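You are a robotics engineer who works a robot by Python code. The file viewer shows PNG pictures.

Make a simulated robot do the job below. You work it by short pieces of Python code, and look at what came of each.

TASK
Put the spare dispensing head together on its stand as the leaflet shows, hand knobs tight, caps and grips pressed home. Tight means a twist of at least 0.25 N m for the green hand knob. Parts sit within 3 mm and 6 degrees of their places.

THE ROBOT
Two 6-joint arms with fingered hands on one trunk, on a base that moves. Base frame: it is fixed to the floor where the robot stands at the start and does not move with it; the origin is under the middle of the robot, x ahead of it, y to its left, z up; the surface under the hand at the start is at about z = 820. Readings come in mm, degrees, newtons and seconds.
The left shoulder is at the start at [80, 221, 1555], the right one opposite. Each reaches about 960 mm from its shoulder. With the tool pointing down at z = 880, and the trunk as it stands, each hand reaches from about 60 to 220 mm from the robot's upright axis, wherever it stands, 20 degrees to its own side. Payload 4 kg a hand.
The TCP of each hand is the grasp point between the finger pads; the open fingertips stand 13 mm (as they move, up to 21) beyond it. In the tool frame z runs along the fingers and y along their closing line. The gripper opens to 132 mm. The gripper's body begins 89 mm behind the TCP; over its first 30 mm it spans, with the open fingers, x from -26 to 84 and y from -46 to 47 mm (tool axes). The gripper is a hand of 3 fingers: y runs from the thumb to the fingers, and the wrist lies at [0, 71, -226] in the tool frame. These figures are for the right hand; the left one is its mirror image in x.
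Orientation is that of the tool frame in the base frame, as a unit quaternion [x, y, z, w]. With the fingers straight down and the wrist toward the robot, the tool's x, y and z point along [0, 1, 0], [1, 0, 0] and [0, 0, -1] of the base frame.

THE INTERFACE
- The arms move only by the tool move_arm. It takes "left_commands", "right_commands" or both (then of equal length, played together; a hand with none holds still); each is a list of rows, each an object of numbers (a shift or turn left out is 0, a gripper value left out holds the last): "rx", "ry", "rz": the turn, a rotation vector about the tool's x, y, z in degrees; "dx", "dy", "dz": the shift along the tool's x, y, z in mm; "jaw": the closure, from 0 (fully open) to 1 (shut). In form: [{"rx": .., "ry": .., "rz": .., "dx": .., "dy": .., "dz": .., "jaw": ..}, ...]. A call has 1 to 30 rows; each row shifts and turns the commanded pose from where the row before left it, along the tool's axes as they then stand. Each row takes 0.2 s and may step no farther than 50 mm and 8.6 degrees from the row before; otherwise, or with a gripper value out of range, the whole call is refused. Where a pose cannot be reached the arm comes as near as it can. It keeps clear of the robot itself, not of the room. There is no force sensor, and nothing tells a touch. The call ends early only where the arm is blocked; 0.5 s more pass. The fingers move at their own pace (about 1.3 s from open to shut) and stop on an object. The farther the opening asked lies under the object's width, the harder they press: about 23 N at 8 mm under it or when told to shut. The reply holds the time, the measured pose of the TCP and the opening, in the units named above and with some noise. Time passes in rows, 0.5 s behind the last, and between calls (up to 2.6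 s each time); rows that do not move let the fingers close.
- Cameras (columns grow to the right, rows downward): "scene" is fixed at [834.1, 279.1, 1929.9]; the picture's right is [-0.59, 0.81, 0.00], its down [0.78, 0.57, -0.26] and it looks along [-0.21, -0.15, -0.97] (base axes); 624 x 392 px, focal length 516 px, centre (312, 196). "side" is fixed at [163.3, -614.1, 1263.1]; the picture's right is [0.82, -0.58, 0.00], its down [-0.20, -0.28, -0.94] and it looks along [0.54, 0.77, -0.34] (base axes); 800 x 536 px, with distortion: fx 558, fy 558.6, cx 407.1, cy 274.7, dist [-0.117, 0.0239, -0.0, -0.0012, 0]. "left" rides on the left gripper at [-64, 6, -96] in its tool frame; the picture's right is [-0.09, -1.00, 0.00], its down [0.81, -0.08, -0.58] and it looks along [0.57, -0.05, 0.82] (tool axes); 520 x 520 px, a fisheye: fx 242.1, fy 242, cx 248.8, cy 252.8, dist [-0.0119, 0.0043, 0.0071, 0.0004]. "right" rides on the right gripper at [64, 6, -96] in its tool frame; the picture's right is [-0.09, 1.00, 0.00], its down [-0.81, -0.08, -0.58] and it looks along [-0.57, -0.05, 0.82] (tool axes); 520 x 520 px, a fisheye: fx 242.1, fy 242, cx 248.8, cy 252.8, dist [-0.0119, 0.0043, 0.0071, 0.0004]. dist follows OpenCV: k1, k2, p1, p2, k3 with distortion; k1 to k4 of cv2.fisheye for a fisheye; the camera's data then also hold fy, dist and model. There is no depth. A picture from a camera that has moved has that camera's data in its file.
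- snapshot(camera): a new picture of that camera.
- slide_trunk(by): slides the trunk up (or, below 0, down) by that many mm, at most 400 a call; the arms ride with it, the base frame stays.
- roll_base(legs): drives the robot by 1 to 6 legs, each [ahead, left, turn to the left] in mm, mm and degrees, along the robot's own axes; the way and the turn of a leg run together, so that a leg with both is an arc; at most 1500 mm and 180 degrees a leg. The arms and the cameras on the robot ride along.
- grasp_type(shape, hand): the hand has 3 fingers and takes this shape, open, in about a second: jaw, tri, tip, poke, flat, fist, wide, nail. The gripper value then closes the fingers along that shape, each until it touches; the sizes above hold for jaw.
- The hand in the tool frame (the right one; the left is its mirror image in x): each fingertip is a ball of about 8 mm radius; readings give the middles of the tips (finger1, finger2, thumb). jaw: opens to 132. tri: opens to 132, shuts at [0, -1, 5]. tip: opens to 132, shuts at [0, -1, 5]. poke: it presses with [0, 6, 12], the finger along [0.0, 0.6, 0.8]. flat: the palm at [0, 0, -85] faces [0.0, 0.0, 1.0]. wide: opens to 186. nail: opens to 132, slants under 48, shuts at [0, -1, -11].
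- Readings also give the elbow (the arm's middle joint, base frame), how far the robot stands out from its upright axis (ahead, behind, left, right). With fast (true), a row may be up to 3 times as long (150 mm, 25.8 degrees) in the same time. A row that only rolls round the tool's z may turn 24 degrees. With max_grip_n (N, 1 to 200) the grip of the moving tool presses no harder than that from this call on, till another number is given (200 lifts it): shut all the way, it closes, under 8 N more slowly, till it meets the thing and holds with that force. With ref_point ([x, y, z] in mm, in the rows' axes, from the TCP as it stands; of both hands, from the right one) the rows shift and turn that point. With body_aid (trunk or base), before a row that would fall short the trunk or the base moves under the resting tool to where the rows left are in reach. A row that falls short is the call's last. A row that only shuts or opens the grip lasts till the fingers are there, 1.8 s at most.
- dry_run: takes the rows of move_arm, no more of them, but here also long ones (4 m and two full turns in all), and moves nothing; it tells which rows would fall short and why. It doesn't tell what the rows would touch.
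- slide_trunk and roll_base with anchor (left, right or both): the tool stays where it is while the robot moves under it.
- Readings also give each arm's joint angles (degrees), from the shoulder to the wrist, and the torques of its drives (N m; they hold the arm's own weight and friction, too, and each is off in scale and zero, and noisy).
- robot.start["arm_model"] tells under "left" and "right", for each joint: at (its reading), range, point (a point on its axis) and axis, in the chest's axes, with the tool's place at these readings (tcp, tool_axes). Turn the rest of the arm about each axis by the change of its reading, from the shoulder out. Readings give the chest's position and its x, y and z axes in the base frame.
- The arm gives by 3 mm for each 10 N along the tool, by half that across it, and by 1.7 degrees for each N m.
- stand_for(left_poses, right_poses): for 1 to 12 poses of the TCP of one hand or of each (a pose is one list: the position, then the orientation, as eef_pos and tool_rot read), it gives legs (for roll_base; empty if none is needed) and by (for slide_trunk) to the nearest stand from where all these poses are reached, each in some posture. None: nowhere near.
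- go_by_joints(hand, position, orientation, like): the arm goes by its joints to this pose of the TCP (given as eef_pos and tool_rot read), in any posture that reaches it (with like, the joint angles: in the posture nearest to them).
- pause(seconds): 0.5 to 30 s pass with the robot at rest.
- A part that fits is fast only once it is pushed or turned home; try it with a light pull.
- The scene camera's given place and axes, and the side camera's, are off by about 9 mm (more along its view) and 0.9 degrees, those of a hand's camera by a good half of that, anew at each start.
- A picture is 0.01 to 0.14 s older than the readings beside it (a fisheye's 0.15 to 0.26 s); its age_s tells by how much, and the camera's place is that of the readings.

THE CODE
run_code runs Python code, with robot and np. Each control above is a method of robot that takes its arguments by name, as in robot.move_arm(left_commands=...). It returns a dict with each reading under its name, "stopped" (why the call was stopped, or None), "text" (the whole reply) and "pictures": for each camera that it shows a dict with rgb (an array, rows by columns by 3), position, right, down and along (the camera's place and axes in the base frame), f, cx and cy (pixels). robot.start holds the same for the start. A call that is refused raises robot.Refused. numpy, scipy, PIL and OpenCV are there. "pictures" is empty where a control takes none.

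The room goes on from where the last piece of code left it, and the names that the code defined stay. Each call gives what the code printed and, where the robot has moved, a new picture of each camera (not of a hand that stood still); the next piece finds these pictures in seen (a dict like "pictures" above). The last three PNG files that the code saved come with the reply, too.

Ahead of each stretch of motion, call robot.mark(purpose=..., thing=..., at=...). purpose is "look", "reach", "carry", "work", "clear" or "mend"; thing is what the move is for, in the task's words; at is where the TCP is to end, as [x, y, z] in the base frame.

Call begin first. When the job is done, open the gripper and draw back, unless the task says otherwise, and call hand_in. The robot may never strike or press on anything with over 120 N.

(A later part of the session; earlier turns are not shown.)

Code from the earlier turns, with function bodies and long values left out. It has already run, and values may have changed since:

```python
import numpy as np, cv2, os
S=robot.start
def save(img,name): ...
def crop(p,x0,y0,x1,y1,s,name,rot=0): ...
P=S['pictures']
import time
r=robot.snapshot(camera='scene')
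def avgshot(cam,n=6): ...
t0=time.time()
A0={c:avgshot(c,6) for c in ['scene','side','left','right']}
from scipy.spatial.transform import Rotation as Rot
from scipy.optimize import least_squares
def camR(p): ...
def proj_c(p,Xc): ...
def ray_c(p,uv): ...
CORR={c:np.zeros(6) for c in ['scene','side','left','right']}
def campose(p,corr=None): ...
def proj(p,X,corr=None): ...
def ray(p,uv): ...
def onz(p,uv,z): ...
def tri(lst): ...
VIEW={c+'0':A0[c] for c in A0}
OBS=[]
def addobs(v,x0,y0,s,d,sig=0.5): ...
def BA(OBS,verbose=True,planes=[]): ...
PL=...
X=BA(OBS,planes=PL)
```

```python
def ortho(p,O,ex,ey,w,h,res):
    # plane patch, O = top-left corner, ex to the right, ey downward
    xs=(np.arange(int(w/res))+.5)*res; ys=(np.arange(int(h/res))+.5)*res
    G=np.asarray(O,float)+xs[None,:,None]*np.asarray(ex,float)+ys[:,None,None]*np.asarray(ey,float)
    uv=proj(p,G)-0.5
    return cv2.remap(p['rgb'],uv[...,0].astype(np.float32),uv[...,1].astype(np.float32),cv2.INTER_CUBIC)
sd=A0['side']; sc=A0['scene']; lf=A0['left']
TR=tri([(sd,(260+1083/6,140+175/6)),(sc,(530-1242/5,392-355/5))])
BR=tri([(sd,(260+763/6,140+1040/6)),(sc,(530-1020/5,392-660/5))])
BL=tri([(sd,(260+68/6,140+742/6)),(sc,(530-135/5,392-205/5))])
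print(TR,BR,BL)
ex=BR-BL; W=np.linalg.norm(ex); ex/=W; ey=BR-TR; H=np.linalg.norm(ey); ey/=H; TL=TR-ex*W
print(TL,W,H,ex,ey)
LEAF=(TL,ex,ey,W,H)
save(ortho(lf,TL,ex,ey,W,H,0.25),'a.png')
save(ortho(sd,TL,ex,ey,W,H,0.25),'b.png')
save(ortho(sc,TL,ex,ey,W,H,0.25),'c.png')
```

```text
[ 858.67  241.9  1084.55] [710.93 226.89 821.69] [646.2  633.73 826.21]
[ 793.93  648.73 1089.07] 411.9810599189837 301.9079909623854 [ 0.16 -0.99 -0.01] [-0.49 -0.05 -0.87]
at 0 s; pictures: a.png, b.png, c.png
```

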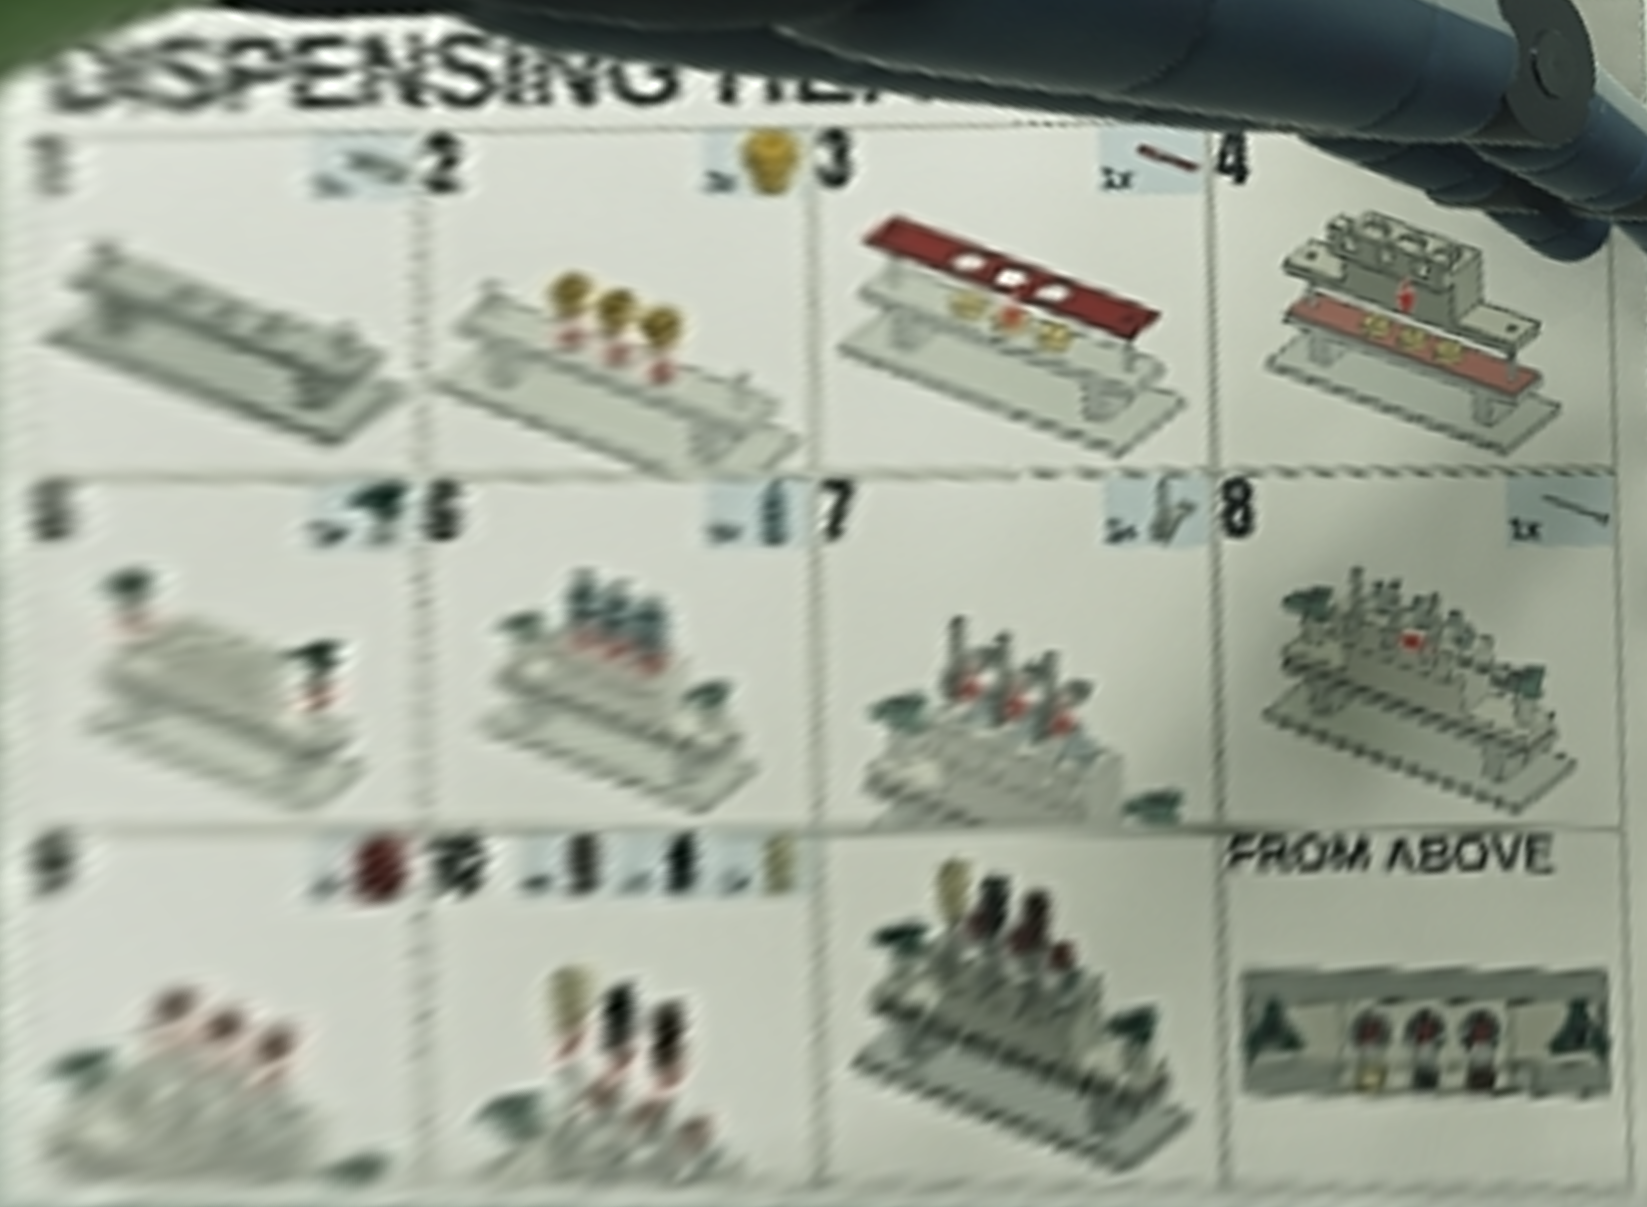

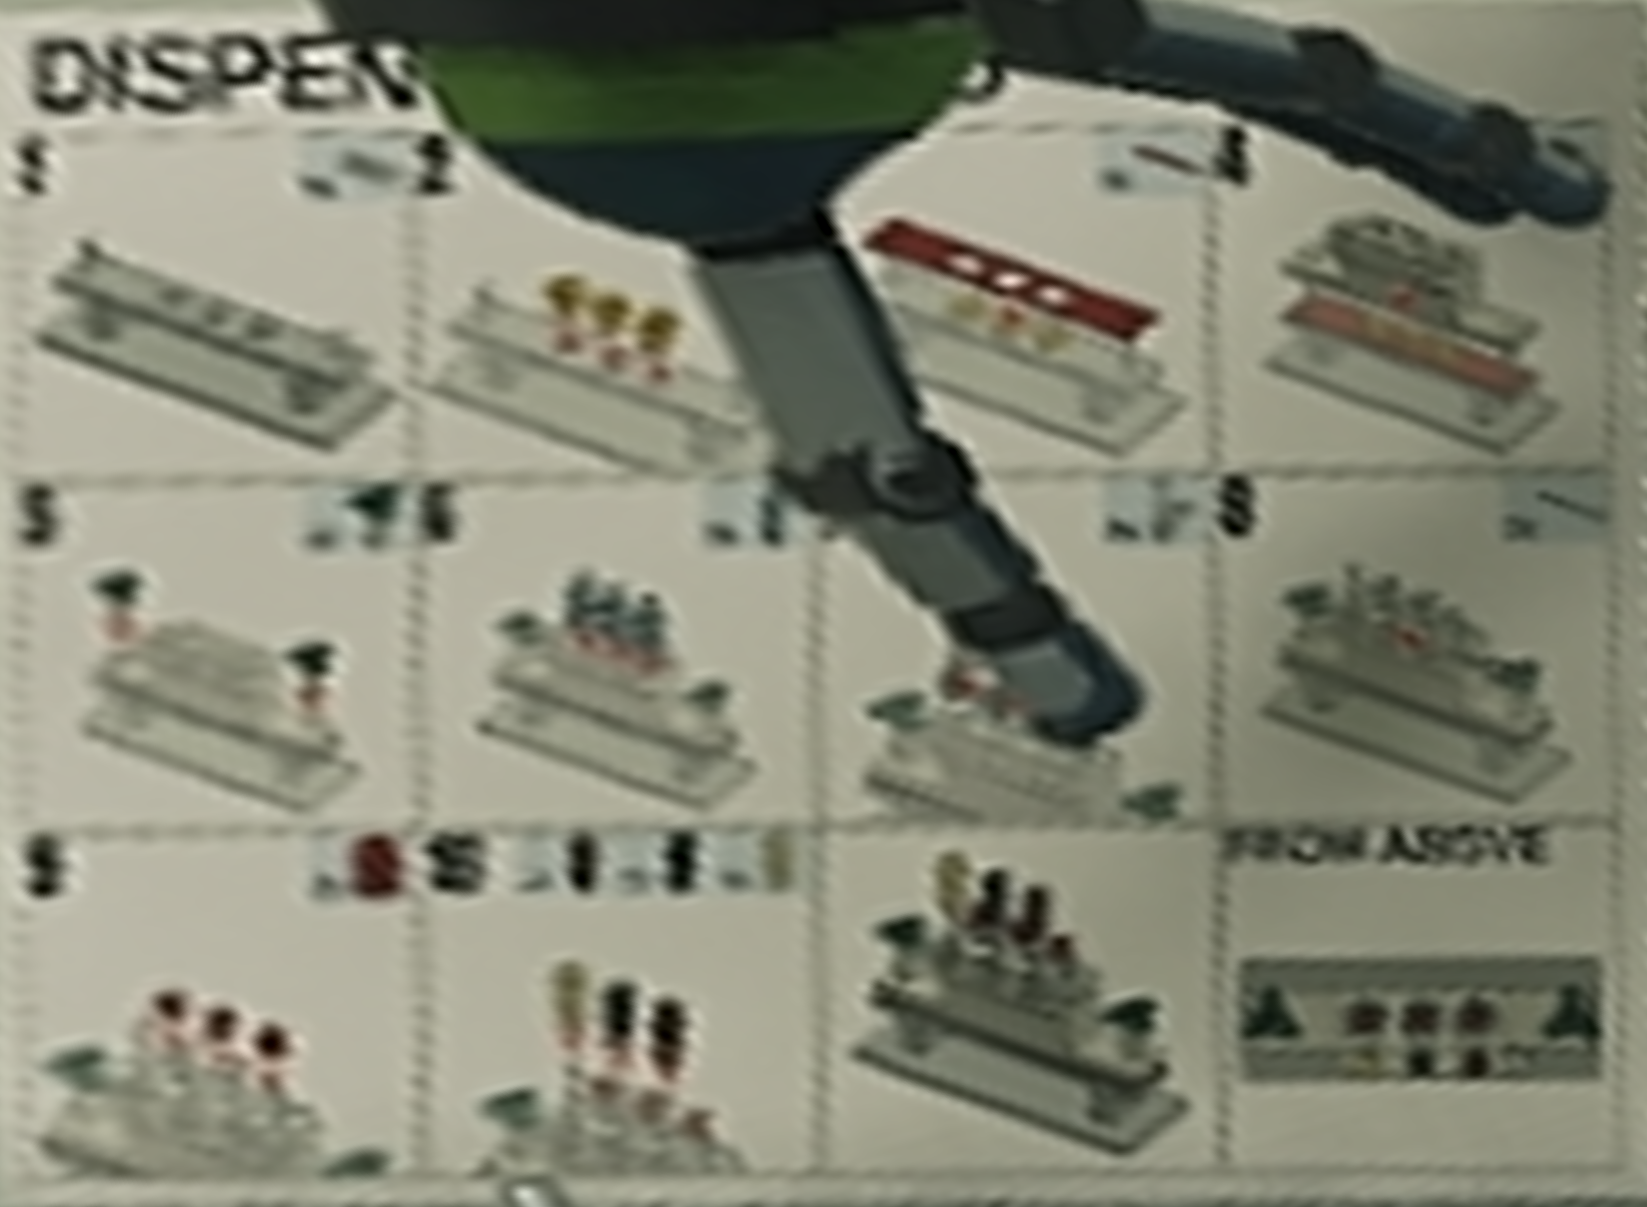

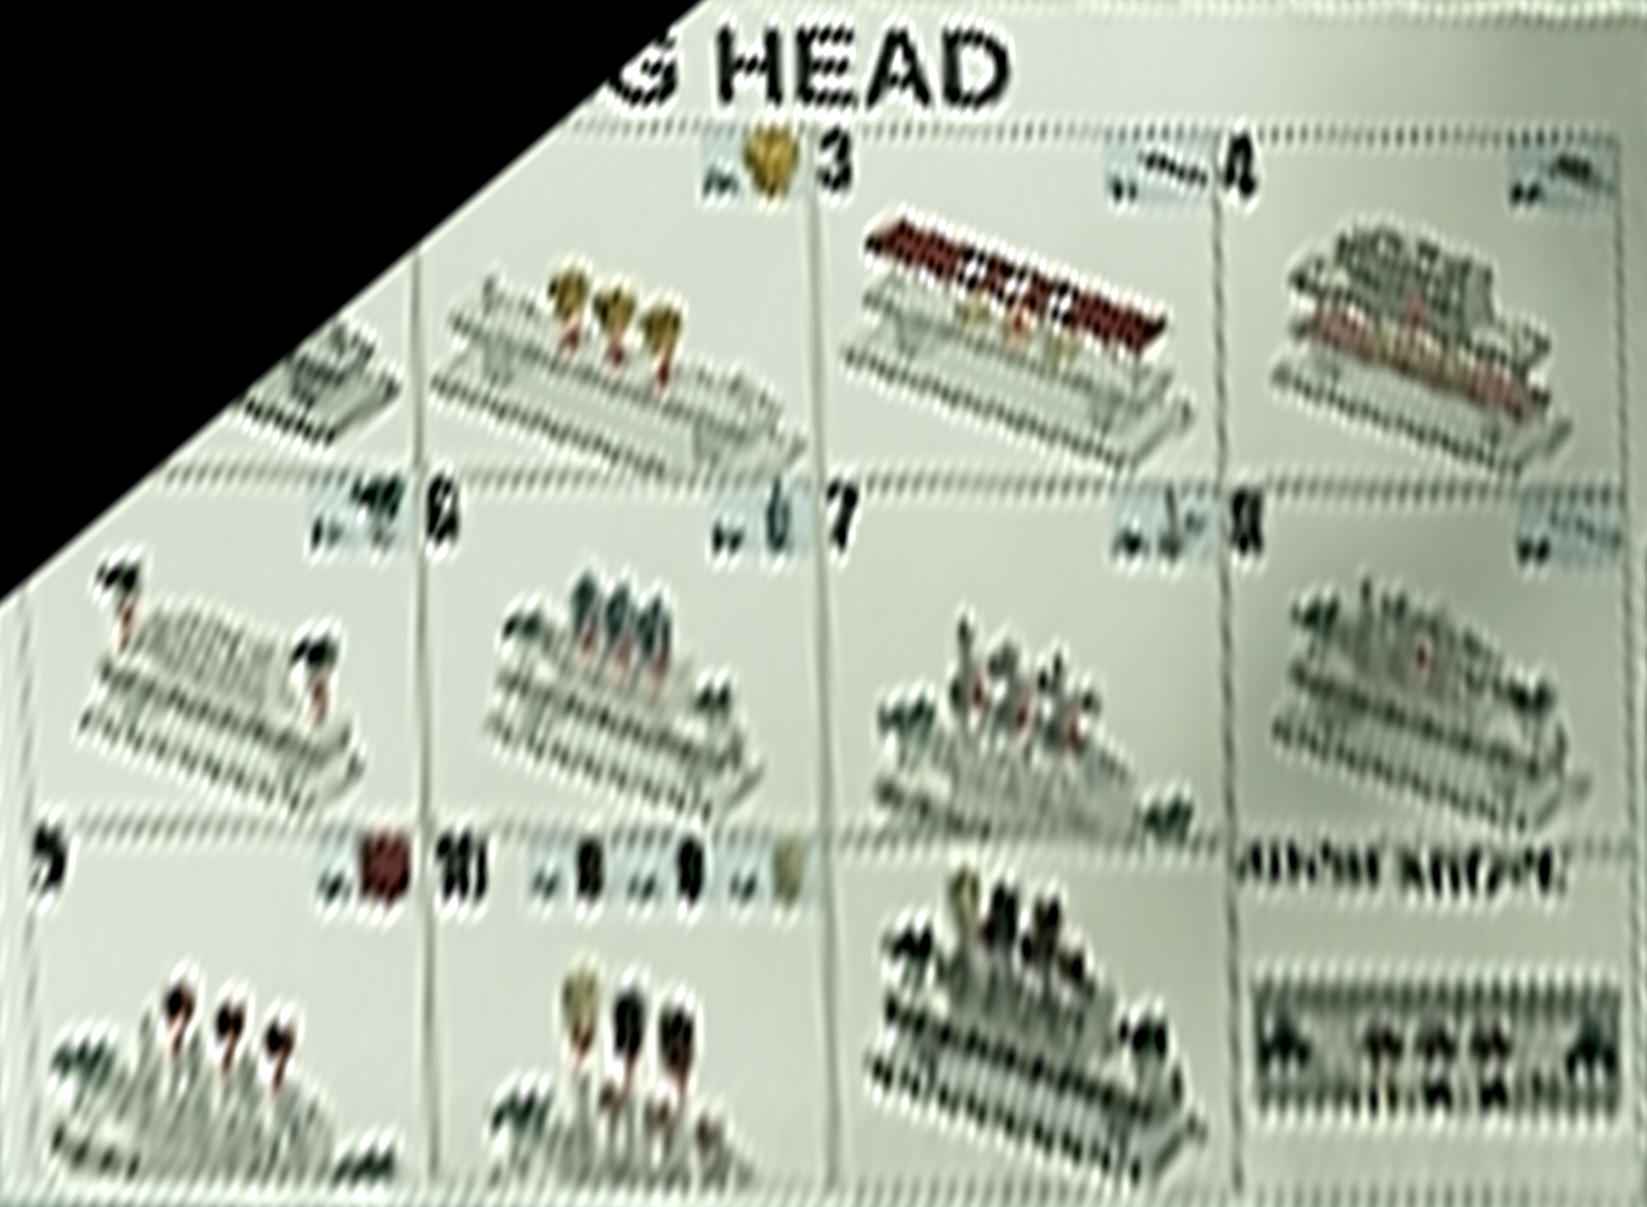

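```python
AM=S['arm_model']
JI=[0,1,3,4,5,6]
def rotm(ax,a):
    x,y,z=ax; c=np.cos(a); s=np.sin(a); C=1-c
    return np.array([[c+x*x*C,x*y*C-z*s,x*z*C+y*s],[y*x*C+z*s,c+y*y*C,y*z*C-x*s],[z*x*C-y*s,z*y*C+x*s,c+z*z*C]])
ARM={}
for h in ['left','right']:
    m=AM[h]; ax=np.array(m['axis'])[JI]; ax/=np.linalg.norm(ax,axis=1,keepdims=True)
    R0=np.array(m['tool_axes']).T; u,s_,vt=np.linalg.svd(R0)
    ARM[h]=dict(at=np.array(m['at'])[JI],rng=np.array(m['range'])[JI],pt=np.array(m['point'])[JI],ax=ax,tcp=np.array(m['tcp']),R=u@vt)
def fk(h,q):
    m=ARM[h]; R=np.eye(3); t=np.zeros(3); pts=[]; axs=[]
    for i in range(6):
        pts.append(R@m['pt'][i]+t); axs.append(R@m['ax'][i])
        Ri=rotm(m['ax'][i],np.radians(q[i]-m['at'][i])); t=t+R@(m['pt'][i]-Ri@m['pt'][i]); R=R@Ri
    return R@m['tcp']+t,R@m['R'],np.array(pts),np.array(axs)
def rlog(R):
    v=np.array([R[2,1]-R[1,2],R[0,2]-R[2,0],R[1,0]-R[0,1]])/2; s=np.linalg.norm(v); c=(np.trace(R)-1)/2
    if s<1e-6: return v if c>0 else Rot.from_matrix(R).as_rotvec()
    return v/s*np.arctan2(s,c)
def ikn(h,p,R,q0,it=30):
    q=np.array(q0,float)
    for k in range(it):
        t,Rc,pts,axs=fk(h,q); e=np.r_[p-t,200*rlog(R@Rc.T)]
        if np.linalg.norm(e)<0.05: break
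        J=np.vstack([np.cross(axs,t-pts).T,200*axs.T])
        dq=np.degrees(np.linalg.solve(J.T@J+25*np.eye(6),J.T@e)); q=q+dq*min(1,25/np.abs(dq).max())
    return q,np.linalg.norm(e)
def Rz(a): return rotm([0,0,1],np.radians(a))
RD=np.array([[0,1,0],[1,0,0],[0,0,-1.]]).T
def Rtool(psi,tx=0,ty=0): return Rz(psi)@RD@rotm([1,0,0],np.radians(tx))@rotm([0,1,0],np.radians(ty))
def chest(bx,by,hd,cz): 
    return np.array([bx,by,cz])+Rz(hd)@np.array([8.9,1.2,0]), Rz(hd)@rotm([0,1,0],0.0038)
def ikw(h,ch,p,R,q0=None):
    c,Rc=ch; pl=Rc.T@(np.array(p,float)-c); Rl=Rc.T@R
    if q0 is None:
        w=pl+Rl@np.array([0,71,-226.]); sh=ARM[h]['pt'][1]; al=np.degrees(np.arctan2(w[1]-sh[1],w[0]-sh[0]))
        rel=(np.degrees(np.arctan2(Rl[1,1],Rl[0,1]))-al+180)%360-180
        q0=[al if h=='left' else -al,40,55,0,-85,rel if h=='left' else -rel]
    return ikn(h,pl,Rl,q0)
def margin(h,q): r=ARM[h]['rng']; return np.minimum(q-r[:,0],r[:,1]-q)
ch0=chest(-1.8,-1.7,-0.1,1554.2)
for h in ['left','right']:
    print(ikw(h,ch0,S[h+'_eef_pos'],Rot.from_quat(S[h+'_tool_rot']).as_matrix()))
for psi in range(-180,180,30): print(psi,ikw('right',chest(0,0,0,1400),[600,-221,860],Rtool(psi)))
for uv in [(107,84),(345,157),(559,234),(0,272)]: print('table',onz(sc,np.array(uv,float),822))
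for uv in [(305,100),(315,122),(400,175),(345,25)]: print('base',onz(sc,np.array(uv,float),200))
def scz(X_,Y_,z): return onz(sc,np.array([30+X_/5,100+Y_/5]),z)
print('nB',scz(520,581,855.3))
for n,(a,b) in dict(c1=(427,878),c2=(587,944),c3=(871,1160)).items(): print(n,scz(a,b,845))
for n,(a,b) in dict(brown=(1042,330),black=(1173,374),cream=(1303,421)).items(): print(n,scz(a,b,875))
print('pinhead',scz(555,187,838))
for n,(a,b) in dict(ghR=(573,755),ghL=(1097,962),a=(563,693),b=(518,789),c=(1150,924),d=(1112,1025)).items(): print(n,scz(a,b,828.2))
for n,(a,b) in dict(r1a=(565,920),r1b=(510,1045),r2a=(958,1068),r2b=(908,1195)).items(): print(n,scz(a,b,840))
for n,(a,b) in dict(t1=(450,55),t2=(1425,380),t3=(1085,1320),t4=(40,918)).items(): print(n,scz(a,b,835))
```

```text
(array([   0.24,   37.42,   54.73,    0.01, -103.58,   -0.25]), np.float64(0.005488761868921769))
(array([   0.9 ,   51.01,   21.83,   -0.88, -112.91,   -1.19]), np.float64(0.0060289711711018395))
-180 (array([  0.17,  10.46,  93.78,   0.13, -64.24, 179.81]), np.float64(0.0016144319760636376))
-150 (array([  4.6 ,  12.13,  91.57,  22.78, -70.58, 144.19]), np.float64(0.0014695832189991081))
-120 (array([  7.41,  16.56,  85.47,  36.55, -85.31, 115.03]), np.float64(0.0009285487877185563))
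-90 (array([   7.94,   22.45,   76.81,   40.64, -102.18,   89.94]), np.float64(0.0004708250614339489))
-60 (array([   6.47,   28.4 ,   67.48,   35.57, -117.3 ,   64.18]), np.float64(0.0017824009839926271))
-30 (array([   3.63,   32.96,   59.95,   21.21, -127.89,   34.19]), np.float64(0.008496518810939865))
0 (array([   0.13,   34.71,   56.99,   -0.11, -131.7 ,   -0.17]), np.float64(0.019478054694827177))
30 (array([  -3.37,   32.93,   60.  ,  -21.38, -127.81,  -34.51]), np.float64(0.00837453562111956))
60 (array([  -6.2 ,   28.35,   67.56,  -35.65, -117.16,  -64.44]), np.float64(0.001747127248070382))
90 (array([  -7.65,   22.39,   76.89,  -40.63, -102.  ,  -90.18]), np.float64(0.00047109265065410606))
120 (array([  -7.09,   16.5 ,   85.54,  -36.45,  -85.13, -115.29]), np.float64(0.0009293051239493687))
150 (array([  -4.27,   12.1 ,   91.61,  -22.58,  -70.46, -144.51]), np.float64(0.0014705448823331996))
table [ 671.75 -426.48  822.  ]
table [491.91 129.16 822.  ]
table [362.9  608.68 822.  ]
table [1136.06 -319.98  822.  ]
base [ 204.02 -200.44  200.  ]
base [ 252.16 -120.94  200.  ]
base [238.77 236.3  200.  ]
base [-133.1  -258.62  200.  ]
nB [ 874.63 -154.32  855.3 ]
c1 [ 994.22 -107.02  845.  ]
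c2 [975.88 -35.2  845.  ]
c3 [974.54 114.82 845.  ]
brown [659.19 -37.01 875.  ]
black [641.94  20.38 875.  ]
cream [626.15  77.72 875.  ]
pinhead [ 728.15 -267.14  838.  ]
ghR [920.28 -97.   828.2 ]
ghL [857.93 138.75 828.2 ]
a [ 902.26 -117.99  828.2 ]
b [ 945.24 -106.55  828.2 ]
c [832.25 147.25 828.2 ]
d [874.86 159.69 828.2 ]
r1a [974.33 -50.55 840.  ]
r1b [1026.65  -35.71  840.  ]
r2a [925.49 120.1  840.  ]
r2b [977.11 134.93 840.  ]
t1 [ 707.07 -349.3   835.  ]
t2 [571.25 102.5  835.  ]
t3 [973.96 222.83 835.  ]
t4 [1103.41 -231.21  835.  ]
at 0 s; pictures: none, as the robot has not moved
```

```python
EU=Rz(15)[:,0]; EV=Rz(15)[:,1]; EZ=np.array([0,0,1.])
def uvz(u,v,z=0): return u*EU+v*EV+z*EZ
def touv(p): p=np.asarray(p); return np.stack([p@EU,p@EV,p[...,2]],-1)
SC=np.array([541.6,424.6,0]); SPSI=20.0
def st(a,b,z): return SC+Rz(SPSI)@np.array([a,b,0.])+z*EZ
def hand_spheres(h,w=60):
    sx=1 if h=='right' else -1; L=[]
    for x,s in [(12,1),(-12,1),(0,-1)]:
        tip=np.array([x,s*(w/2+8),5]); root=np.array([x,s*30,-92]); kn=(tip+root)/2+np.array([0,s*(20-w/13),0])
        for t in np.linspace(0,1,5): L.append(np.r_[tip+(kn-tip)*t,8+5*t])
        for t in np.linspace(.25,1,4): L.append(np.r_[kn+(root-kn)*t,14])
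    L+=[[0,0,-125,48],[0,25,-165,48],[0,71,-226,65],[sx*66,6,-106,20],[sx*45,6,-115,22]]
    return np.array(L,float)
def arm_spheres(h,ch,q,w=60):
    c,Rc=ch; t,R,pts,axs=fk(h,q); H=hand_spheres(h,w); L=[np.c_[H[:,:3]@R.T+t,H[:,3]]]
    sh,el,fa,wr=pts[1],pts[2],pts[3],pts[4]
    L.append(np.array([np.r_[sh+(el-sh)*s,60] for s in np.linspace(0,1,7)]+[np.r_[el,68],np.r_[(el+fa)/2,58]]+[np.r_[fa+(wr-fa)*s,52] for s in np.linspace(0,1,6)]))
    L=np.vstack(L); L[:,:3]=L[:,:3]@Rc.T+c; return L
def sdist(A,B): return (np.linalg.norm(A[:,None,:3]-B[None,:,:3],axis=2)-A[:,None,3]-B[None,:,3]).min()
def boxd(Sp,c,R,hs):
    d=np.abs((Sp[:,:3]-c)@R)-hs; return (np.linalg.norm(np.maximum(d,0),axis=1)+np.minimum(d.max(1),0)-Sp[:,3]).min()
def cyld(Sp,xy,r,z0,z1):
    d=np.c_[np.linalg.norm(Sp[:,:2]-np.asarray(xy)[:2],axis=1)-r,np.abs(Sp[:,2]-(z0+z1)/2)-(z1-z0)/2]
    return (np.linalg.norm(np.maximum(d,0),axis=1)+np.minimum(d.max(1),0)-Sp[:,3]).min()
TL,lex,ley,LW,LH=LEAF; lez=np.cross(lex,ley)
OB={'table':('b',uvz(508+255,-45,411),Rz(15),np.array([255,545,411+3.5])),
    'leaflet':('b',TL+lex*LW/2+ley*LH/2,np.array([lex,ley,lez]).T,np.array([LW/2+5,LH/2+5,4])),
    'wall':('b',uvz(1020+100,0,1000),Rz(15),np.array([100,1500,1000])),
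    'stand':('b',st(0,0,849),Rz(SPSI),np.array([24,140,26.5])),
    'studL':('c',st(0,121.5,0),4,875,905.5),'studR':('c',st(0,-121.5,0),4,875,905.5)}
def envd(Sp,skip=()):
    return {k:(boxd(Sp,*o[1:]) if o[0]=='b' else cyld(Sp,*o[1:])) for k,o in OB.items() if k not in skip}
def chuv(u,v,cz,hd=15): p=uvz(u,v); return chest(p[0],p[1],hd,cz)
ch1=chuv(210,-100,1350); ch2=chuv(210,60,1400)
def rep(n,h,ch,p,R,q0=None):
    q,e=ikw(h,ch,p,R,q0); print(n,q.round(0),'err %.1f'%e,'margin %.0f'%margin(h,q).min()); return q
print('stand1')
rep('nB','right',ch1,[874.6,-154.3,855],Rtool(105)); rep('nC','right',ch1,[1045.8,-139.2,855],Rtool(165)); rep('nA','right',ch1,[785.7,149,855],Rtool(195))
rep('gasket','right',ch1,[888.8,21,842],Rtool(194.8))
SW=[]
for b in [-44,0,44]:
    for z in [888,960]: SW.append(arm_spheres('right',ch1,rep('place','right',ch1,st(0,b,z),Rtool(200))))
print('stand2')
for b in [-44,44]:
    for z in [950,1060]:
        for psi in [200,-70]: SW.append(arm_spheres('right',ch2,rep('place %d'%psi,'right',ch2,st(-20,b,z),Rtool(psi))))
SW.append(arm_spheres('right',ch2,rep('body','right',ch2,st(0,0,940),Rtool(20))))
rep('bodypick','right',ch2,[788.6,-161.4,885],Rtool(195))
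for psi in range(-100,230,40): SW.append(arm_spheres('right',ch2,rep('knobL %d'%psi,'right',ch2,st(0,121.5,940),Rtool(psi))))
SW=np.vstack(SW)
```

```text
stand1
nB [  -2.   22.   85.  -41. -104. -100.] err 0.0 margin 11
nC [   5.   42.   52.  -19.  -58. -150.] err 0.0 margin 22
nA [ -31.   21.   87.  -20.  -73. -149.] err 0.0 margin 23
gasket [ -12.   21.   84.   -9.  -66. -167.] err 0.0 margin 5
place [ -63.   38.   64.  -34.  -80. -123.] err 0.0 margin 35
place [ -63.   41.   71.  -33.  -89. -128.] err 0.0 margin 26
place [ -65.   47.   49.  -35.  -76. -117.] err 0.0 margin 39
place [ -65.   48.   58.  -34.  -85. -123.] err 0.0 margin 30
place [ -67.   65.   12.  -40.  -62. -104.] err 0.1 margin 10
place [ -67.   58.   39.  -35.  -78. -116.] err 0.0 margin 37
stand2
place 200 [ -56.   15.  103.  -30.  -90. -137.] err 0.0 margin 25
place -70 [-44.  15. 103.  30. -90. 136.] err 0.0 margin 25
place 200 [ -56.   24.  111.  -31. -105. -145.] err 0.0 margin 10
place -70 [ -44.   24.  111.   31. -105.  145.] err 0.0 margin 10
place 200 [ -62.   26.   87.  -33.  -89. -129.] err 0.0 margin 26
place -70 [-51.  24.  90.  27. -83. 140.] err 0.0 margin 32
place 200 [ -62.   33.   96.  -33. -101. -138.] err 0.0 margin 14
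place -70 [-51.  31.  98.  27. -97. 147.] err 0.0 margin 18
body [ -47.   37.   66.   34. -130.   58.] err 0.0 margin -15
bodypick [ 29.   6. 104.  19. -74. 151.] err 0.0 margin 21
knobL -100 [-58.  32.  74.   5. -67. 173.] err 0.0 margin -1
knobL -60 [-54.  36.  67.  31. -78. 130.] err 0.0 margin 37
knobL -20 [-53.  46.  50.  40. -96.  92.] err 0.0 margin 19
knobL 20 [ -54.   66.   10.   30. -103.   49.] err 4.2 margin 8
knobL 60 [ -58.   59.   27.    9. -124.   15.] err 29.3 margin -9
knobL 100 [ -62.   59.   27.  -17. -122.  -27.] err 25.1 margin -7
knobL 140 [ -65.   57.   29.  -35. -105.  -64.] err 0.0 margin 10
knobL 180 [ -65.   43.   56.  -39.  -91. -103.] err 0.0 margin 24
knobL 220 [ -63.   35.   70.  -24.  -73. -142.] err 0.0 margin 30
at 0 s; pictures: none, as the robot has not moved
```

```python
ch1=chuv(210,-100,1315); ch2=chuv(210,60,1450); ch3=chuv(210,60,1570)
SW=[]
for b in [-44,0,44]:
    for z in [888,960]: SW.append(arm_spheres('right',ch1,ikw('right',ch1,st(0,b,z),Rtool(205))[0]))
for b in [-44,44]:
    for z in [950,1060]:
        for psi in [200,-70]: SW.append(arm_spheres('right',ch2,ikw('right',ch2,st(-20,b,z),Rtool(psi))[0]))
SW.append(arm_spheres('right',ch2,ikw('right',ch2,st(0,0,940),Rtool(20))[0]))
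for psi in range(-100,230,30):
    H=hand_spheres('right'); SW.append(np.c_[H[:,:3]@Rtool(psi).T+st(0,121.5,940),H[:,3]])
SW=np.vstack(SW)
pl=A0['left']; Rl0=Rot.from_quat(S['left_tool_rot']).as_matrix()
CT=Rl0.T@(pl['position']-np.array(S['left_eef_pos'])); CR=Rl0.T@camR(pl); print(CT,CR)
tg=np.array([st(0,0,880),st(0,0,1030),st(0,121,880),st(0,-121,880),st(0,121,950),st(0,-121,950),st(-35,-200,960),st(0,0,960)])
HL=hand_spheres('left',132)
rng=np.random.default_rng(0); res=[]
def evalpark(p,R):
    c=p+R@CT; Rc=R@CR; d=(tg-c)@Rc; th=np.degrees(np.arccos(d[:,2]/np.linalg.norm(d,axis=1)))
    if th.max()>52: return None
    Hs=np.c_[HL[:,:3]@R.T+p,HL[:,3]]
    for t in tg:
        e=(t-c)/np.linalg.norm(t-c); v=Hs[:-2,:3]-c; al=v@e; dd=np.linalg.norm(v-al[:,None]*e,axis=1)-Hs[:-2,3]
        if (dd[al>0]<3).any(): return None
    if sdist(Hs,SW)<45 or min(envd(Hs).values())<25: return None
    out=[]
    for ch in [ch1,ch2,ch3]:
        q,e=ikw('left',ch,p,R)
        if e>1 or margin('left',q).min()<8: return None
        Sp=arm_spheres('left',ch,q,132)
        if sdist(Sp,SW)<45 or min(envd(Sp).values())<25: return None
        out.append(q.round(0))
    return np.linalg.norm(c-tg[-1]),c,out
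t0=time.time(); n=0
while time.time()-t0<50:
    n+=1
    az=np.radians(rng.uniform(110,200)); el=np.radians(rng.uniform(5,45)); D=rng.uniform(200,330)
    dirn=np.array([np.cos(el)*np.cos(az),np.cos(el)*np.sin(az),np.sin(el)]); c=st(0,0,930)+D*dirn
    zc=-dirn; xc=np.cross(zc,EZ); xc/=np.linalg.norm(xc); Rc=np.array([xc,np.cross(zc,xc),zc]).T@rotm([0,0,1],rng.uniform(-np.pi,np.pi))@Rot.from_rotvec(rng.normal(0,.3,3)).as_matrix()
    R=Rc@CR.T; p=c-R@CT
    r=evalpark(p,R)
    if r: res.append((r[0],p,R,r[1],r[2]))
print(n,len(res)); res.sort(key=lambda r:r[0])
for r in res[:14]: print(round(r[0]),'tcp',touv(r[1]).round(0),'cam',touv(r[3]).round(0),'z',r[2][:,2],'x',r[2][:,0],r[4])
```

```text
[-66.36   6.39 -97.66] [[-0.09  0.81  0.57]
 [-1.   -0.08 -0.05]
 [ 0.   -0.58  0.82]]
53705 0
at 0 s; pictures: none, as the robot has not moved
```

```python
from collections import Counter
cnt=Counter()
tg=np.array([st(0,0,880),st(0,0,1020),st(0,60,880),st(0,-60,880),st(0,121,900),st(0,-121,900),st(0,0,960)])
def evalpark(p,R):
    c=p+R@CT; Rc=R@CR; d=(tg-c)@Rc; th=np.degrees(np.arccos(d[:,2]/np.linalg.norm(d,axis=1)))
    if th.max()>55: cnt['fov']+=1; return None
    Hs=np.c_[HL[:,:3]@R.T+p,HL[:,3]]
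    for t in tg:
        e=(t-c)/np.linalg.norm(t-c); v=Hs[:27,:3]-c; al=v@e; dd=np.linalg.norm(v-al[:,None]*e,axis=1)-Hs[:27,3]
        if (dd[al>0]<0).any() or (R.T@e)[2]<0.2: cnt['occ']+=1; return None
    if min(envd(Hs).values())<25: cnt['env']+=1; return None
    if sdist(Hs,SW)<40 : cnt['sw']+=1; return None
    out=[]
    for ch in [ch1,ch2,ch3]:
        q,e=ikw('left',ch,p,R)
        if e>1 or margin('left',q).min()<5: cnt['ik%d'%len(out)]+=1; return None
        Sp=arm_spheres('left',ch,q,132)
        if sdist(Sp,SW)<40 or min(envd(Sp).values())<25: cnt['arm']+=1; return None
        out.append(q.round(0))
    return np.linalg.norm(c-tg[-1]),c,out
t0=time.time(); n=0; res=[]
while time.time()-t0<50:
    n+=1
    az=np.radians(rng.uniform(80,200)); el=np.radians(rng.uniform(5,45)); D=rng.uniform(220,380)
    dirn=np.array([np.cos(el)*np.cos(az),np.cos(el)*np.sin(az),np.sin(el)]); c=st(0,0,930)+D*dirn
    zc=-dirn; xc=np.cross(zc,EZ); xc/=np.linalg.norm(xc); Rc=np.array([xc,np.cross(zc,xc),zc]).T@rotm([0,0,1],rng.uniform(-np.pi,np.pi))@Rot.from_rotvec(rng.normal(0,.3,3)).as_matrix()
    R=Rc@CR.T; p=c-R@CT
    r=evalpark(p,R)
    if r: res.append((r[0],p,R,r[1],r[2]))
print(n,len(res),cnt); res.sort(key=lambda r:r[0])
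for r in res[:14]: print(round(r[0]),'tcp',touv(r[1]).round(0),'cam',touv(r[3]).round(0),'z',r[2][:,2],'x',r[2][:,0],r[4])
```

```text
23524 3 Counter({'sw': 11564, 'occ': 7400, 'fov': 2096, 'ik0': 1885, 'env': 521, 'arm': 54, 'ik2': 1})
357 tcp [561. 499. 965.] cam [530. 611. 985.] z [ 0.53 -0.52 -0.66] x [ 0.03 -0.77  0.64] [array([  77.,   25.,   87.,   80., -107.,  150.]), array([ 71.,  -1., 100.,  76., -98., 138.]), array([ 71.,   1.,  77.,  74., -93., 118.])]
365 tcp [617. 522. 966.] cam [568. 629. 967.] z [ 0.81 -0.4  -0.44] x [-0.11 -0.82  0.56] [array([ 76.,  24.,  76.,  98., -93., 135.]), array([ 71.,   0.,  86.,  97., -89., 120.]), array([ 71.,   8.,  55.,  97., -92.,  97.])]
370 tcp [622. 524. 942.] cam [605. 639. 965.] z [ 0.64 -0.51 -0.57] x [-0.31 -0.85  0.42] [array([  73.,   34.,   62.,   93., -108.,  121.]), array([  67.,    9.,   77.,   90., -102.,  110.]), array([  67.,   19.,   40.,   85., -101.,   83.])]
at 0 s; pictures: none, as the robot has not moved
```

```python
SW=[]
for b in [-44,0,44]:
    for z in [888,960]: SW.append(arm_spheres('right',ch1,ikw('right',ch1,st(0,b,z),Rtool(205))[0]))
SW=np.vstack(SW)
tg=np.array([st(0,0,880),st(0,0,940),st(0,60,880),st(0,-60,880),st(0,121,890),st(0,-121,890),st(0,0,900)])
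cnt=Counter()
def evalpark(p,R):
    c=p+R@CT; Rc=R@CR; d=(tg-c)@Rc; th=np.degrees(np.arccos(d[:,2]/np.linalg.norm(d,axis=1)))
    if th.max()>52: cnt['fov']+=1; return None
    Hs=np.c_[HL[:,:3]@R.T+p,HL[:,3]]
    for t in tg:
        e=(t-c)/np.linalg.norm(t-c); v=Hs[:27,:3]-c; al=v@e; dd=np.linalg.norm(v-al[:,None]*e,axis=1)-Hs[:27,3]
        if (dd[al>0]<0).any() or (R.T@e)[2]<0.25: cnt['occ']+=1; return None
    if min(envd(Hs).values())<35: cnt['env']+=1; return None
    if sdist(Hs,SW)<50 : cnt['sw']+=1; return None
    q,e=ikw('left',ch1,p,R)
    if e>1 or margin('left',q).min()<8: cnt['ik']+=1; return None
    Sp=arm_spheres('left',ch1,q,132)
    if sdist(Sp,SW)<50 or min(envd(Sp).values())<35: cnt['arm']+=1; return None
    return np.linalg.norm(c-tg[-1]),c,q.round(0)
t0=time.time(); n=0; res=[]
while time.time()-t0<55:
    n+=1
    az=np.radians(rng.uniform(90,190)); el=np.radians(rng.uniform(10,50)); D=rng.uniform(200,340)
    dirn=np.array([np.cos(el)*np.cos(az),np.cos(el)*np.sin(az),np.sin(el)]); c=st(0,0,900)+D*dirn
    zc=-dirn; xc=np.cross(zc,EZ); xc/=np.linalg.norm(xc); Rc=np.array([xc,np.cross(zc,xc),zc]).T@rotm([0,0,1],rng.uniform(-np.pi,np.pi))@Rot.from_rotvec(rng.normal(0,.3,3)).as_matrix()
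    R=Rc@CR.T; p=c-R@CT
    r=evalpark(p,R)
    if r: res.append((r[0],p,R,r[1],r[2]))
print(n,len(res),cnt); res.sort(key=lambda r:r[0])
for r in res[:25]: print(round(r[0]),'tcp',touv(r[1]).round(0),'cam',touv(r[3]).round(0),'z',r[2][:,2],'x',r[2][:,0],r[4])
```

```text
29775 264 Counter({'sw': 10643, 'occ': 7967, 'fov': 3738, 'env': 3595, 'ik': 3467, 'arm': 101})
249 tcp [606. 404. 908.] cam [596. 507. 967.] z [ 0.27 -0.38 -0.89] x [ 0.06 -0.91  0.41] [  62.   13.  106.   61. -105.  144.]
255 tcp [601. 398. 937.] cam [567. 501. 985.] z [ 0.32 -0.42 -0.85] x [ 0.33 -0.79  0.51] [  62.   12.  113.   55. -102.  163.]
260 tcp [497. 310. 926.] cam [380. 308. 946.] z [ 0.61  0.6  -0.52] x [ 0.79 -0.46  0.4 ] [  63.  -54.  138.  -56.   19. -100.]
261 tcp [532. 370. 924.] cam [465. 457. 969.] z [ 0.57 -0.19 -0.8 ] x [ 0.39 -0.79  0.47] [ 78.  -8. 128.  66. -91. 152.]
263 tcp [575. 404. 937.] cam [493. 478. 979.] z [ 0.67 -0.01 -0.75] x [ 0.45 -0.8   0.41] [ 74.  -8. 126.  66. -76. 149.]
267 tcp [584. 400. 956.] cam [537. 504. 986.] z [ 0.55 -0.4  -0.73] x [ 0.2  -0.79  0.58] [ 71.   8. 113.  71. -97. 159.]
268 tcp [614. 413. 969.] cam [590. 528. 959.] z [ 0.58 -0.68 -0.45] x [-0.13 -0.62  0.77] [  70.   18.   89.   90. -100.  158.]
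274 tcp [645. 405. 985.] cam [ 624.  517. 1017.] z [ 0.56 -0.47 -0.68] x [-0.16 -0.87  0.47] [ 65.  18. 101.  84. -99. 146.]
276 tcp [615. 423. 937.] cam [595. 532. 977.] z [ 0.28 -0.52 -0.81] x [ 0.22 -0.78  0.58] [  62.   20.  100.   60. -106.  160.]
277 tcp [590. 426. 931.] cam [522. 513. 973.] z [ 0.66 -0.13 -0.74] x [ 0.29 -0.86  0.41] [ 73.   1. 116.  72. -84. 145.]
278 tcp [632. 425. 957.] cam [586. 532. 977.] z [ 0.6  -0.45 -0.66] x [ 0.12 -0.77  0.63] [ 68.  14. 102.  76. -92. 157.]
279 tcp [673. 451. 960.] cam [ 594.  526. 1005.] z [ 0.96  0.11 -0.24] x [ 0.   -0.91 -0.41] [ 69.   6.  91. 112. -91.  72.]
280 tcp [541. 400. 974.] cam [481. 499. 951.] z [ 0.98 -0.19  0.01] x [-0.19 -0.95  0.23] [ 84.  -3.  93. 130. -96. 113.]
280 tcp [616. 424. 956.] cam [ 576.  522. 1008.] z [ 0.45 -0.29 -0.85] x [ 0.22 -0.88  0.42] [ 65.  13. 113.  63. -96. 154.]
281 tcp [529. 410. 902.] cam [464. 484. 969.] z [ 0.51  0.02 -0.86] x [ 0.4  -0.89  0.22] [ 78.  -9. 126.  64. -86. 135.]
281 tcp [633. 412. 984.] cam [ 623.  524. 1021.] z [ 0.42 -0.5  -0.75] x [-0.13 -0.86  0.5 ] [  64.   21.  100.   79. -106.  150.]
282 tcp [579. 424. 925.] cam [523. 524. 953.] z [ 0.7  -0.28 -0.66] x [ 0.12 -0.86  0.49] [ 76.   4. 107.  82. -91. 141.]
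282 tcp [619. 460. 936.] cam [ 547.  515. 1011.] z [ 0.55  0.26 -0.79] x [ 0.38 -0.92 -0.03] [ 66.  -3. 122.  62. -70. 125.]
283 tcp [580. 421. 940.] cam [544. 529. 972.] z [ 0.45 -0.48 -0.76] x [ 0.21 -0.77  0.61] [  70.   14.  106.   68. -103.  159.]
283 tcp [551. 409. 952.] cam [472. 496. 956.] z [ 0.85 -0.17 -0.49] x [ 0.2  -0.77  0.6 ] [ 84.  -5. 115.  89. -83. 147.]
284 tcp [639. 428. 968.] cam [622. 545. 967.] z [ 0.48 -0.7  -0.53] x [-0.08 -0.64  0.77] [  66.   25.   84.   84. -103.  158.]
284 tcp [584. 414. 998.] cam [533. 520. 990.] z [ 0.91 -0.33 -0.26] x [-0.21 -0.89  0.41] [ 78.   5. 100. 112. -91. 132.]
288 tcp [641. 423. 990.] cam [ 611.  537. 1005.] z [ 0.73 -0.46 -0.5 ] x [-0.26 -0.87  0.42] [ 69.  16.  94.  99. -95. 136.]
288 tcp [537. 405. 938.] cam [454. 487. 960.] z [ 0.9   0.05 -0.43] x [ 0.15 -0.96  0.22] [ 88. -10. 112. 103. -88. 115.]
288 tcp [641. 453. 926.] cam [ 609.  539. 1001.] z [ 0.67 -0.1  -0.74] x [-0.26 -0.96 -0.11] [  69.   13.   98.   85. -100.  103.]
at 0 s; pictures: none, as the robot has not moved
```

```python
from scipy.interpolate import CubicSpline, PchipInterpolator
from scipy.spatial.transform import Slerp, RotationSpline
TZ=825.5
BC=np.array([788.6,-161.4,0]); BPSI=15.2
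def bd(a,b,z): return BC+Rz(BPSI)@np.array([a,b,0.])+z*EZ
OB.update({'body':('b',bd(0,0,860.6),Rz(BPSI),np.array([24,67.5,35.2])),'lugs':('b',bd(34,0,901),Rz(BPSI),np.array([11,67.5,15])),'flange':('b',bd(0,0,831.5),Rz(BPSI),np.array([24,137,6.2]))})
PARTS=dict(nA=([785.7,149],16,855.3),nB=([874.6,-154.3],16,855.3),nC=([1045.8,-139.2],16,855.3),k1=([969.6,-226.9],28,877),k2=([950.7,-164.7],28,877),
 p1=([800.3,20.5],15,920),p2=([809.2,88.6],15,920),p3=([931.6,158.9],15,920),c1=([994.2,-107],10.5,846),c2=([975.9,-35.2],10.5,846),c3=([974.5,114.8],10.5,846),
 brown=([659.2,-37],11,876),black=([641.9,20.4],11,876),cream=([626.1,77.7],11,876),lpR=([726.6,-17.6],4,895),lpM=([709.3,39.2],4,895),lpL=([692.4,97.6],4,895))
for k,(xy,r_,z) in PARTS.items(): OB[k]=('c',np.array(xy),r_,TZ,z)
for k in 'RML': OB['lev'+k]=('b',np.r_[(X['lp'+k][:2]+X['lh'+k][:2])/2,837],Rz(15.5),np.array([27,9.5,11.5]))
OB['rest1']=('b',np.array([1000.5,-43.1,833]),Rz(15),np.array([28,4,8])); OB['rest2']=('b',np.array([951.3,127.5,833]),Rz(15),np.array([28,4,8]))
OB['pin']=('b',np.array([707,-200,836]),Rz(16),np.array([9,80,11]))
CMD={h:(np.array(S[h+'_eef_pos'],float),Rot.from_quat(S[h+'_tool_rot']).as_matrix()) for h in ['left','right']}
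JAW={'left':0.0,'right':0.0}; LAST=S; LOG=[]
def curchest(r=None):
    r=r or LAST; return np.array(r['chest position']),np.array(r['chest axes']).T
def meas(h,r=None):
    r=r or LAST; return np.array(r[h+'_eef_pos'],float),Rot.from_quat(r[h+'_tool_rot']).as_matrix()
def curq(h): return np.array(LAST[h+'_joint angles'])[JI]
def ypr(R,near=None):
    psi=np.degrees(np.arctan2(R[1,1]+R[0,0]*-1*0,R[0,1]))
    z=R[:,2]; ax=np.cross(z,-EZ); s=np.linalg.norm(ax); Rt=rotm(ax/s,np.arctan2(s,-z[2])) if s>1e-9 else np.eye(3)
    y=(Rt@R)[:,1]; psi=np.degrees(np.arctan2(y[1],y[0]))
    if near is not None: psi=near+(psi-near+180)%360-180
    return np.r_[psi,np.degrees(rlog(Rtool(psi).T@R))[:2]]
def Rof(o): return Rtool(o[0])@Rot.from_rotvec(np.radians([o[1],o[2],0])).as_matrix()
PSI={'left':0.,'right':0.}
def O3(o): return np.array([o,0,0.]) if np.isscalar(o) else np.array(o,float)
def path(h,wps,vmax=46,wmax=8.2,v0=14,v1=7,acc=14,n=None,start=None):
    # wps: (position, yaw or (yaw,tx,ty), jaw or None); returns poses per row
    p0,R0,j0,ps0=start or (*CMD[h],JAW[h],PSI[h])
    P_=[p0]; O_=[ypr(R0,ps0)]; J_=[j0]
    for w in wps:
        P_.append(np.array(w[0],float)); O_.append(O3(w[1]) if len(w)>1 and w[1] is not None else O_[-1]); J_.append(w[2] if len(w)>2 and w[2] is not None else J_[-1])
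    P_=np.array(P_); O_=np.array(O_); k=vmax/wmax
    s=np.r_[0,np.cumsum(np.maximum(np.maximum(np.linalg.norm(np.diff(P_,axis=0),axis=1),k*np.linalg.norm(np.diff(O_,axis=0),axis=1)),1e-3))]
    f=PchipInterpolator(s,np.c_[P_,O_,J_]); ss=np.linspace(0,s[-1],300); F=f(ss); Rs=[Rof(o) for o in F[:,3:6]]
    dl=np.maximum(np.maximum(np.linalg.norm(np.diff(F[:,:3],axis=0),axis=1),[k*np.degrees(np.linalg.norm(rlog(a.T@b))) for a,b in zip(Rs[:-1],Rs[1:])]),1e-6)
    L=np.r_[0,np.cumsum(dl)]; Lm=(L[1:]+L[:-1])/2
    v=np.minimum(vmax,np.minimum(np.sqrt(v0**2+2*acc*Lm),np.sqrt(v1**2+2*acc*(L[-1]-Lm)*0.7)))
    T=np.r_[0,np.cumsum(dl/v)]; N=max(int(np.ceil(T[-1])),n or 1)
    G=f(np.interp(np.arange(1,N+1)/N*T[-1],T,ss))
    return [(g[:3],Rof(g[3:6]),float(np.clip(g[6],0,1)),g[3]) for g in G]
def torows(h,poses):
    p,R=CMD[h]; rows=[]
    for q,Rq,j,_ in poses:
        d=R.T@(q-p); w=np.degrees(rlog(R.T@Rq))
        rows.append(dict(dx=float(d[0]),dy=float(d[1]),dz=float(d[2]),rx=float(w[0]),ry=float(w[1]),rz=float(w[2]),jaw=j)); p,R=q,Rq
    return rows
def check(h,poses,ch=None,skip=(),held=None,q=None,other=None,show=True,wfun=lambda j:132*(1-j)):
    ch=ch or curchest(); q=curq(h) if q is None else q; mm=(999,); ee=0; best={}; dq=0
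    for i,(p,R,j,_) in enumerate(poses):
        q2,e=ikw(h,ch,p,R,q); dq=max(dq,np.abs(q2-q).max()) if i else 0; q=q2; ee=max(ee,e); m=margin(h,q)
        if m.min()<mm[0]: mm=(round(m.min(),1),'row',i,'J',int(m.argmin()))
        Sp=arm_spheres(h,ch,q,wfun(j))
        if held is not None: Sp=np.vstack([Sp,np.c_[held[:,:3]@R.T+p,held[:,3]]])
        d=envd(Sp,skip)
        if other is not None: d['other']=sdist(Sp,other)
        for k,v in d.items():
            if v<best.get(k,(1e9,))[0]: best[k]=(round(float(v),1),i)
    if show: print(h,len(poses),'rows; ik err %.1f'%ee,'margin',mm,'dq %.0f'%dq,'qend',q.round(0),sorted(best.items(),key=lambda kv:kv[1])[:5])
    return q
def report(h):
    p,R=meas(h); pc,Rc=CMD[h]
    print(h,'pos',p,'ypr',ypr(R,PSI[h]),'| off',p-pc,'rot',np.degrees(rlog(R@Rc.T)),'| w',LAST[h+'_width'],'q',curq(h).round(0),'t',LAST['time'],'chest',LAST['chest position'][2])
def run(right=None,left=None,**kw):
    global LAST
    D={h:list(v) for h,v in (('right',right),('left',left)) if v}
    N=max(len(v) for v in D.values())
    for h in D: D[h]+= [D[h][-1]]*(N-len(D[h]))
    assert N<=30,N
    r=robot.move_arm(**{h+'_commands':torows(h,v) for h,v in D.items()},**kw); LAST=r
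    for h,v in D.items(): CMD[h]=(v[-1][0].copy(),v[-1][1].copy()); JAW[h]=v[-1][2]; PSI[h]=v[-1][3]
    LOG.append((r,{h:CMD[h] for h in CMD}))
    if r['stopped']: print('STOPPED',r['stopped'],r['text'])
    for h in D: report(h)
    return r
ch1=chuv(210,-100,1350)
z_=np.array([.6,0,-.8]); x_=np.array([.4,-.87,.3]); x_-=z_*(x_@z_); x_/=np.linalg.norm(x_); RP=np.array([x_,np.cross(z_,x_),z_]).T; PP=uvz(492,410,935)
print(evalpark(PP,RP),cnt,ypr(RP))
def back(p,R,cha,chb): return chb[0]+chb[1]@cha[1].T@(p-cha[0]), chb[1]@cha[1].T@R
pl_,Rl_=back(PP,RP,ch1,ch0); print(pl_,ypr(Rl_))
pr_,Rr_=back(np.array([874.6,-154.3,950]),Rtool(115),ch1,ch0); print(pr_,ypr(Rr_))
ol=ypr(Rl_); 
Lp=path('left',[([600,330,1100],(ol[0]*.45,-20,10)),(pl_,ol)]); check('left',Lp)
Rp=path('right',[([615,-255,1070],(55,-8,0)),(pr_,ypr(Rr_))]); check('right',Rp)
print(ypr(CMD['left'][1]))
for z in [855,900,950]:
    for psi in [105,115]: rep('nB','right',ch1,[874.6,-154.3,z],Rtool(psi))
rep('L','right',ch1,st(0,44,888),Rtool(230))
```

```text
(np.float64(316.48949379701486), array([279.64, 577.72, 989.97]), array([ 88., -10., 124.,  73., -91., 133.])) Counter({'sw': 10643, 'occ': 7967, 'fov': 3738, 'env': 3595, 'ik': 3467, 'arm': 101}) [-150.11   31.97   18.37]
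[ 281.09  507.81 1139.2 ] [-165.21   31.97   18.37]
[ 592.58 -278.14 1154.2 ] [99.9 -0.   0. ]
left 24 rows; ik err 0.0 margin (np.float64(-55.0), 'row', 23, 'J', 5) dq 16 qend [  88.  -10.  124.   73.  -91. -227.] [('leaflet', (33.4, 0)), ('studR', (115.9, 3)), ('stand', (130.8, 1)), ('lpL', (153.6, 0)), ('table', (154.0, 0))]
right 15 rows; ik err 0.0 margin (np.float64(-9.0), 'row', 4, 'J', 4) dq 10 qend [  -1.   25.   98.  -42. -109. -118.] [('body', (103.2, 0)), ('lugs', (123.8, 0)), ('pin', (131.4, 0)), ('table', (152.0, 0)), ('flange', (154.1, 0))]
[ -0.08 -28.56  -0.06]
nB [  -2.   22.   85.  -41. -104. -100.] err 0.0 margin 11
nB [  -2.   20.   88.  -40.  -99. -108.] err 0.0 margin 16
nB [  -2.   23.   91.  -43. -109. -105.] err 0.0 margin 6
nB [  -2.   22.   93.  -41. -104. -113.] err 0.0 margin 11
nB [  -2.   26.   95.  -45. -114. -110.] err 0.0 margin 1
nB [  -2.   25.   98.  -42. -109. -118.] err 0.0 margin 6
L [ -65.   50.   42.  -22.  -58. -144.] err 0.0 margin 28
at 0 s; pictures: none, as the robot has not moved
```

```python
ol=ypr(Rl_,180)
Lp=path('left',[([590,330,1105],(80,-15,25)),(pl_,ol)]); check('left',Lp)
Rp=path('right',[([625,-245,1030],(30,-14,8)),([605,-265,1105],(70,-8,10)),(pr_,ypr(Rr_))],n=len(Lp)); check('right',Rp)
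d=robot.dry_run(left_commands=torows('left',Lp),right_commands=torows('right',Rp)); print(d['text'])
```

```text
left 30 rows; ik err 0.0 margin (np.float64(-13.8), 'row', 12, 'J', 4) dq 8 qend [ 88. -10. 124.  73. -91. 133.] [('leaflet', (33.1, 0)), ('studR', (131.6, 1)), ('stand', (137.2, 0)), ('lpL', (147.1, 0)), ('table', (153.6, 0))]
right 30 rows; ik err 0.0 margin (np.float64(-9.7), 'row', 14, 'J', 4) dq 7 qend [  -1.   25.   98.  -42. -109. -118.] [('body', (100.0, 0)), ('lugs', (121.3, 0)), ('pin', (127.9, 0)), ('table', (148.7, 0)), ('flange', (150.7, 0))]
left hand would fall short: row 5, 6, 7, 8, 9, 10, 11, 17, 18, 19, 20, 21, 22, 23, 24, 25, 26, 27, 28, 29 (row 5: joint 5 at its end (1 is at the shoulder); short by 9.0 mm and 4.0 degrees; another posture of the arm reaches the last pose; with body_aid the robot looks for a place from which the rows are in reach)
right hand would fall short: row 3, 4, 5, 6, 7, 8, 9, 10, 12, 14, 21, 22, 23, 24, 25, 26, 29 (row 3: joint 5 at its end (1 is at the shoulder); short by 4.0 mm and 2.0 degrees; another posture of the arm reaches the last pose; with body_aid the robot looks for a place from which the rows are in reach)
left fingertips at the last pose, as now bent (base frame): [[221.0, 495.0, 1095.0], [225.0, 472.0, 1102.0], [341.0, 529.0, 1177.0]]
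right fingertips at the last pose, as now bent (base frame): [[565.0, -207.0, 1151.0], [589.0, -203.0, 1151.0], [602.0, -351.0, 1152.0]]
at 0 s; pictures: scene, side
```

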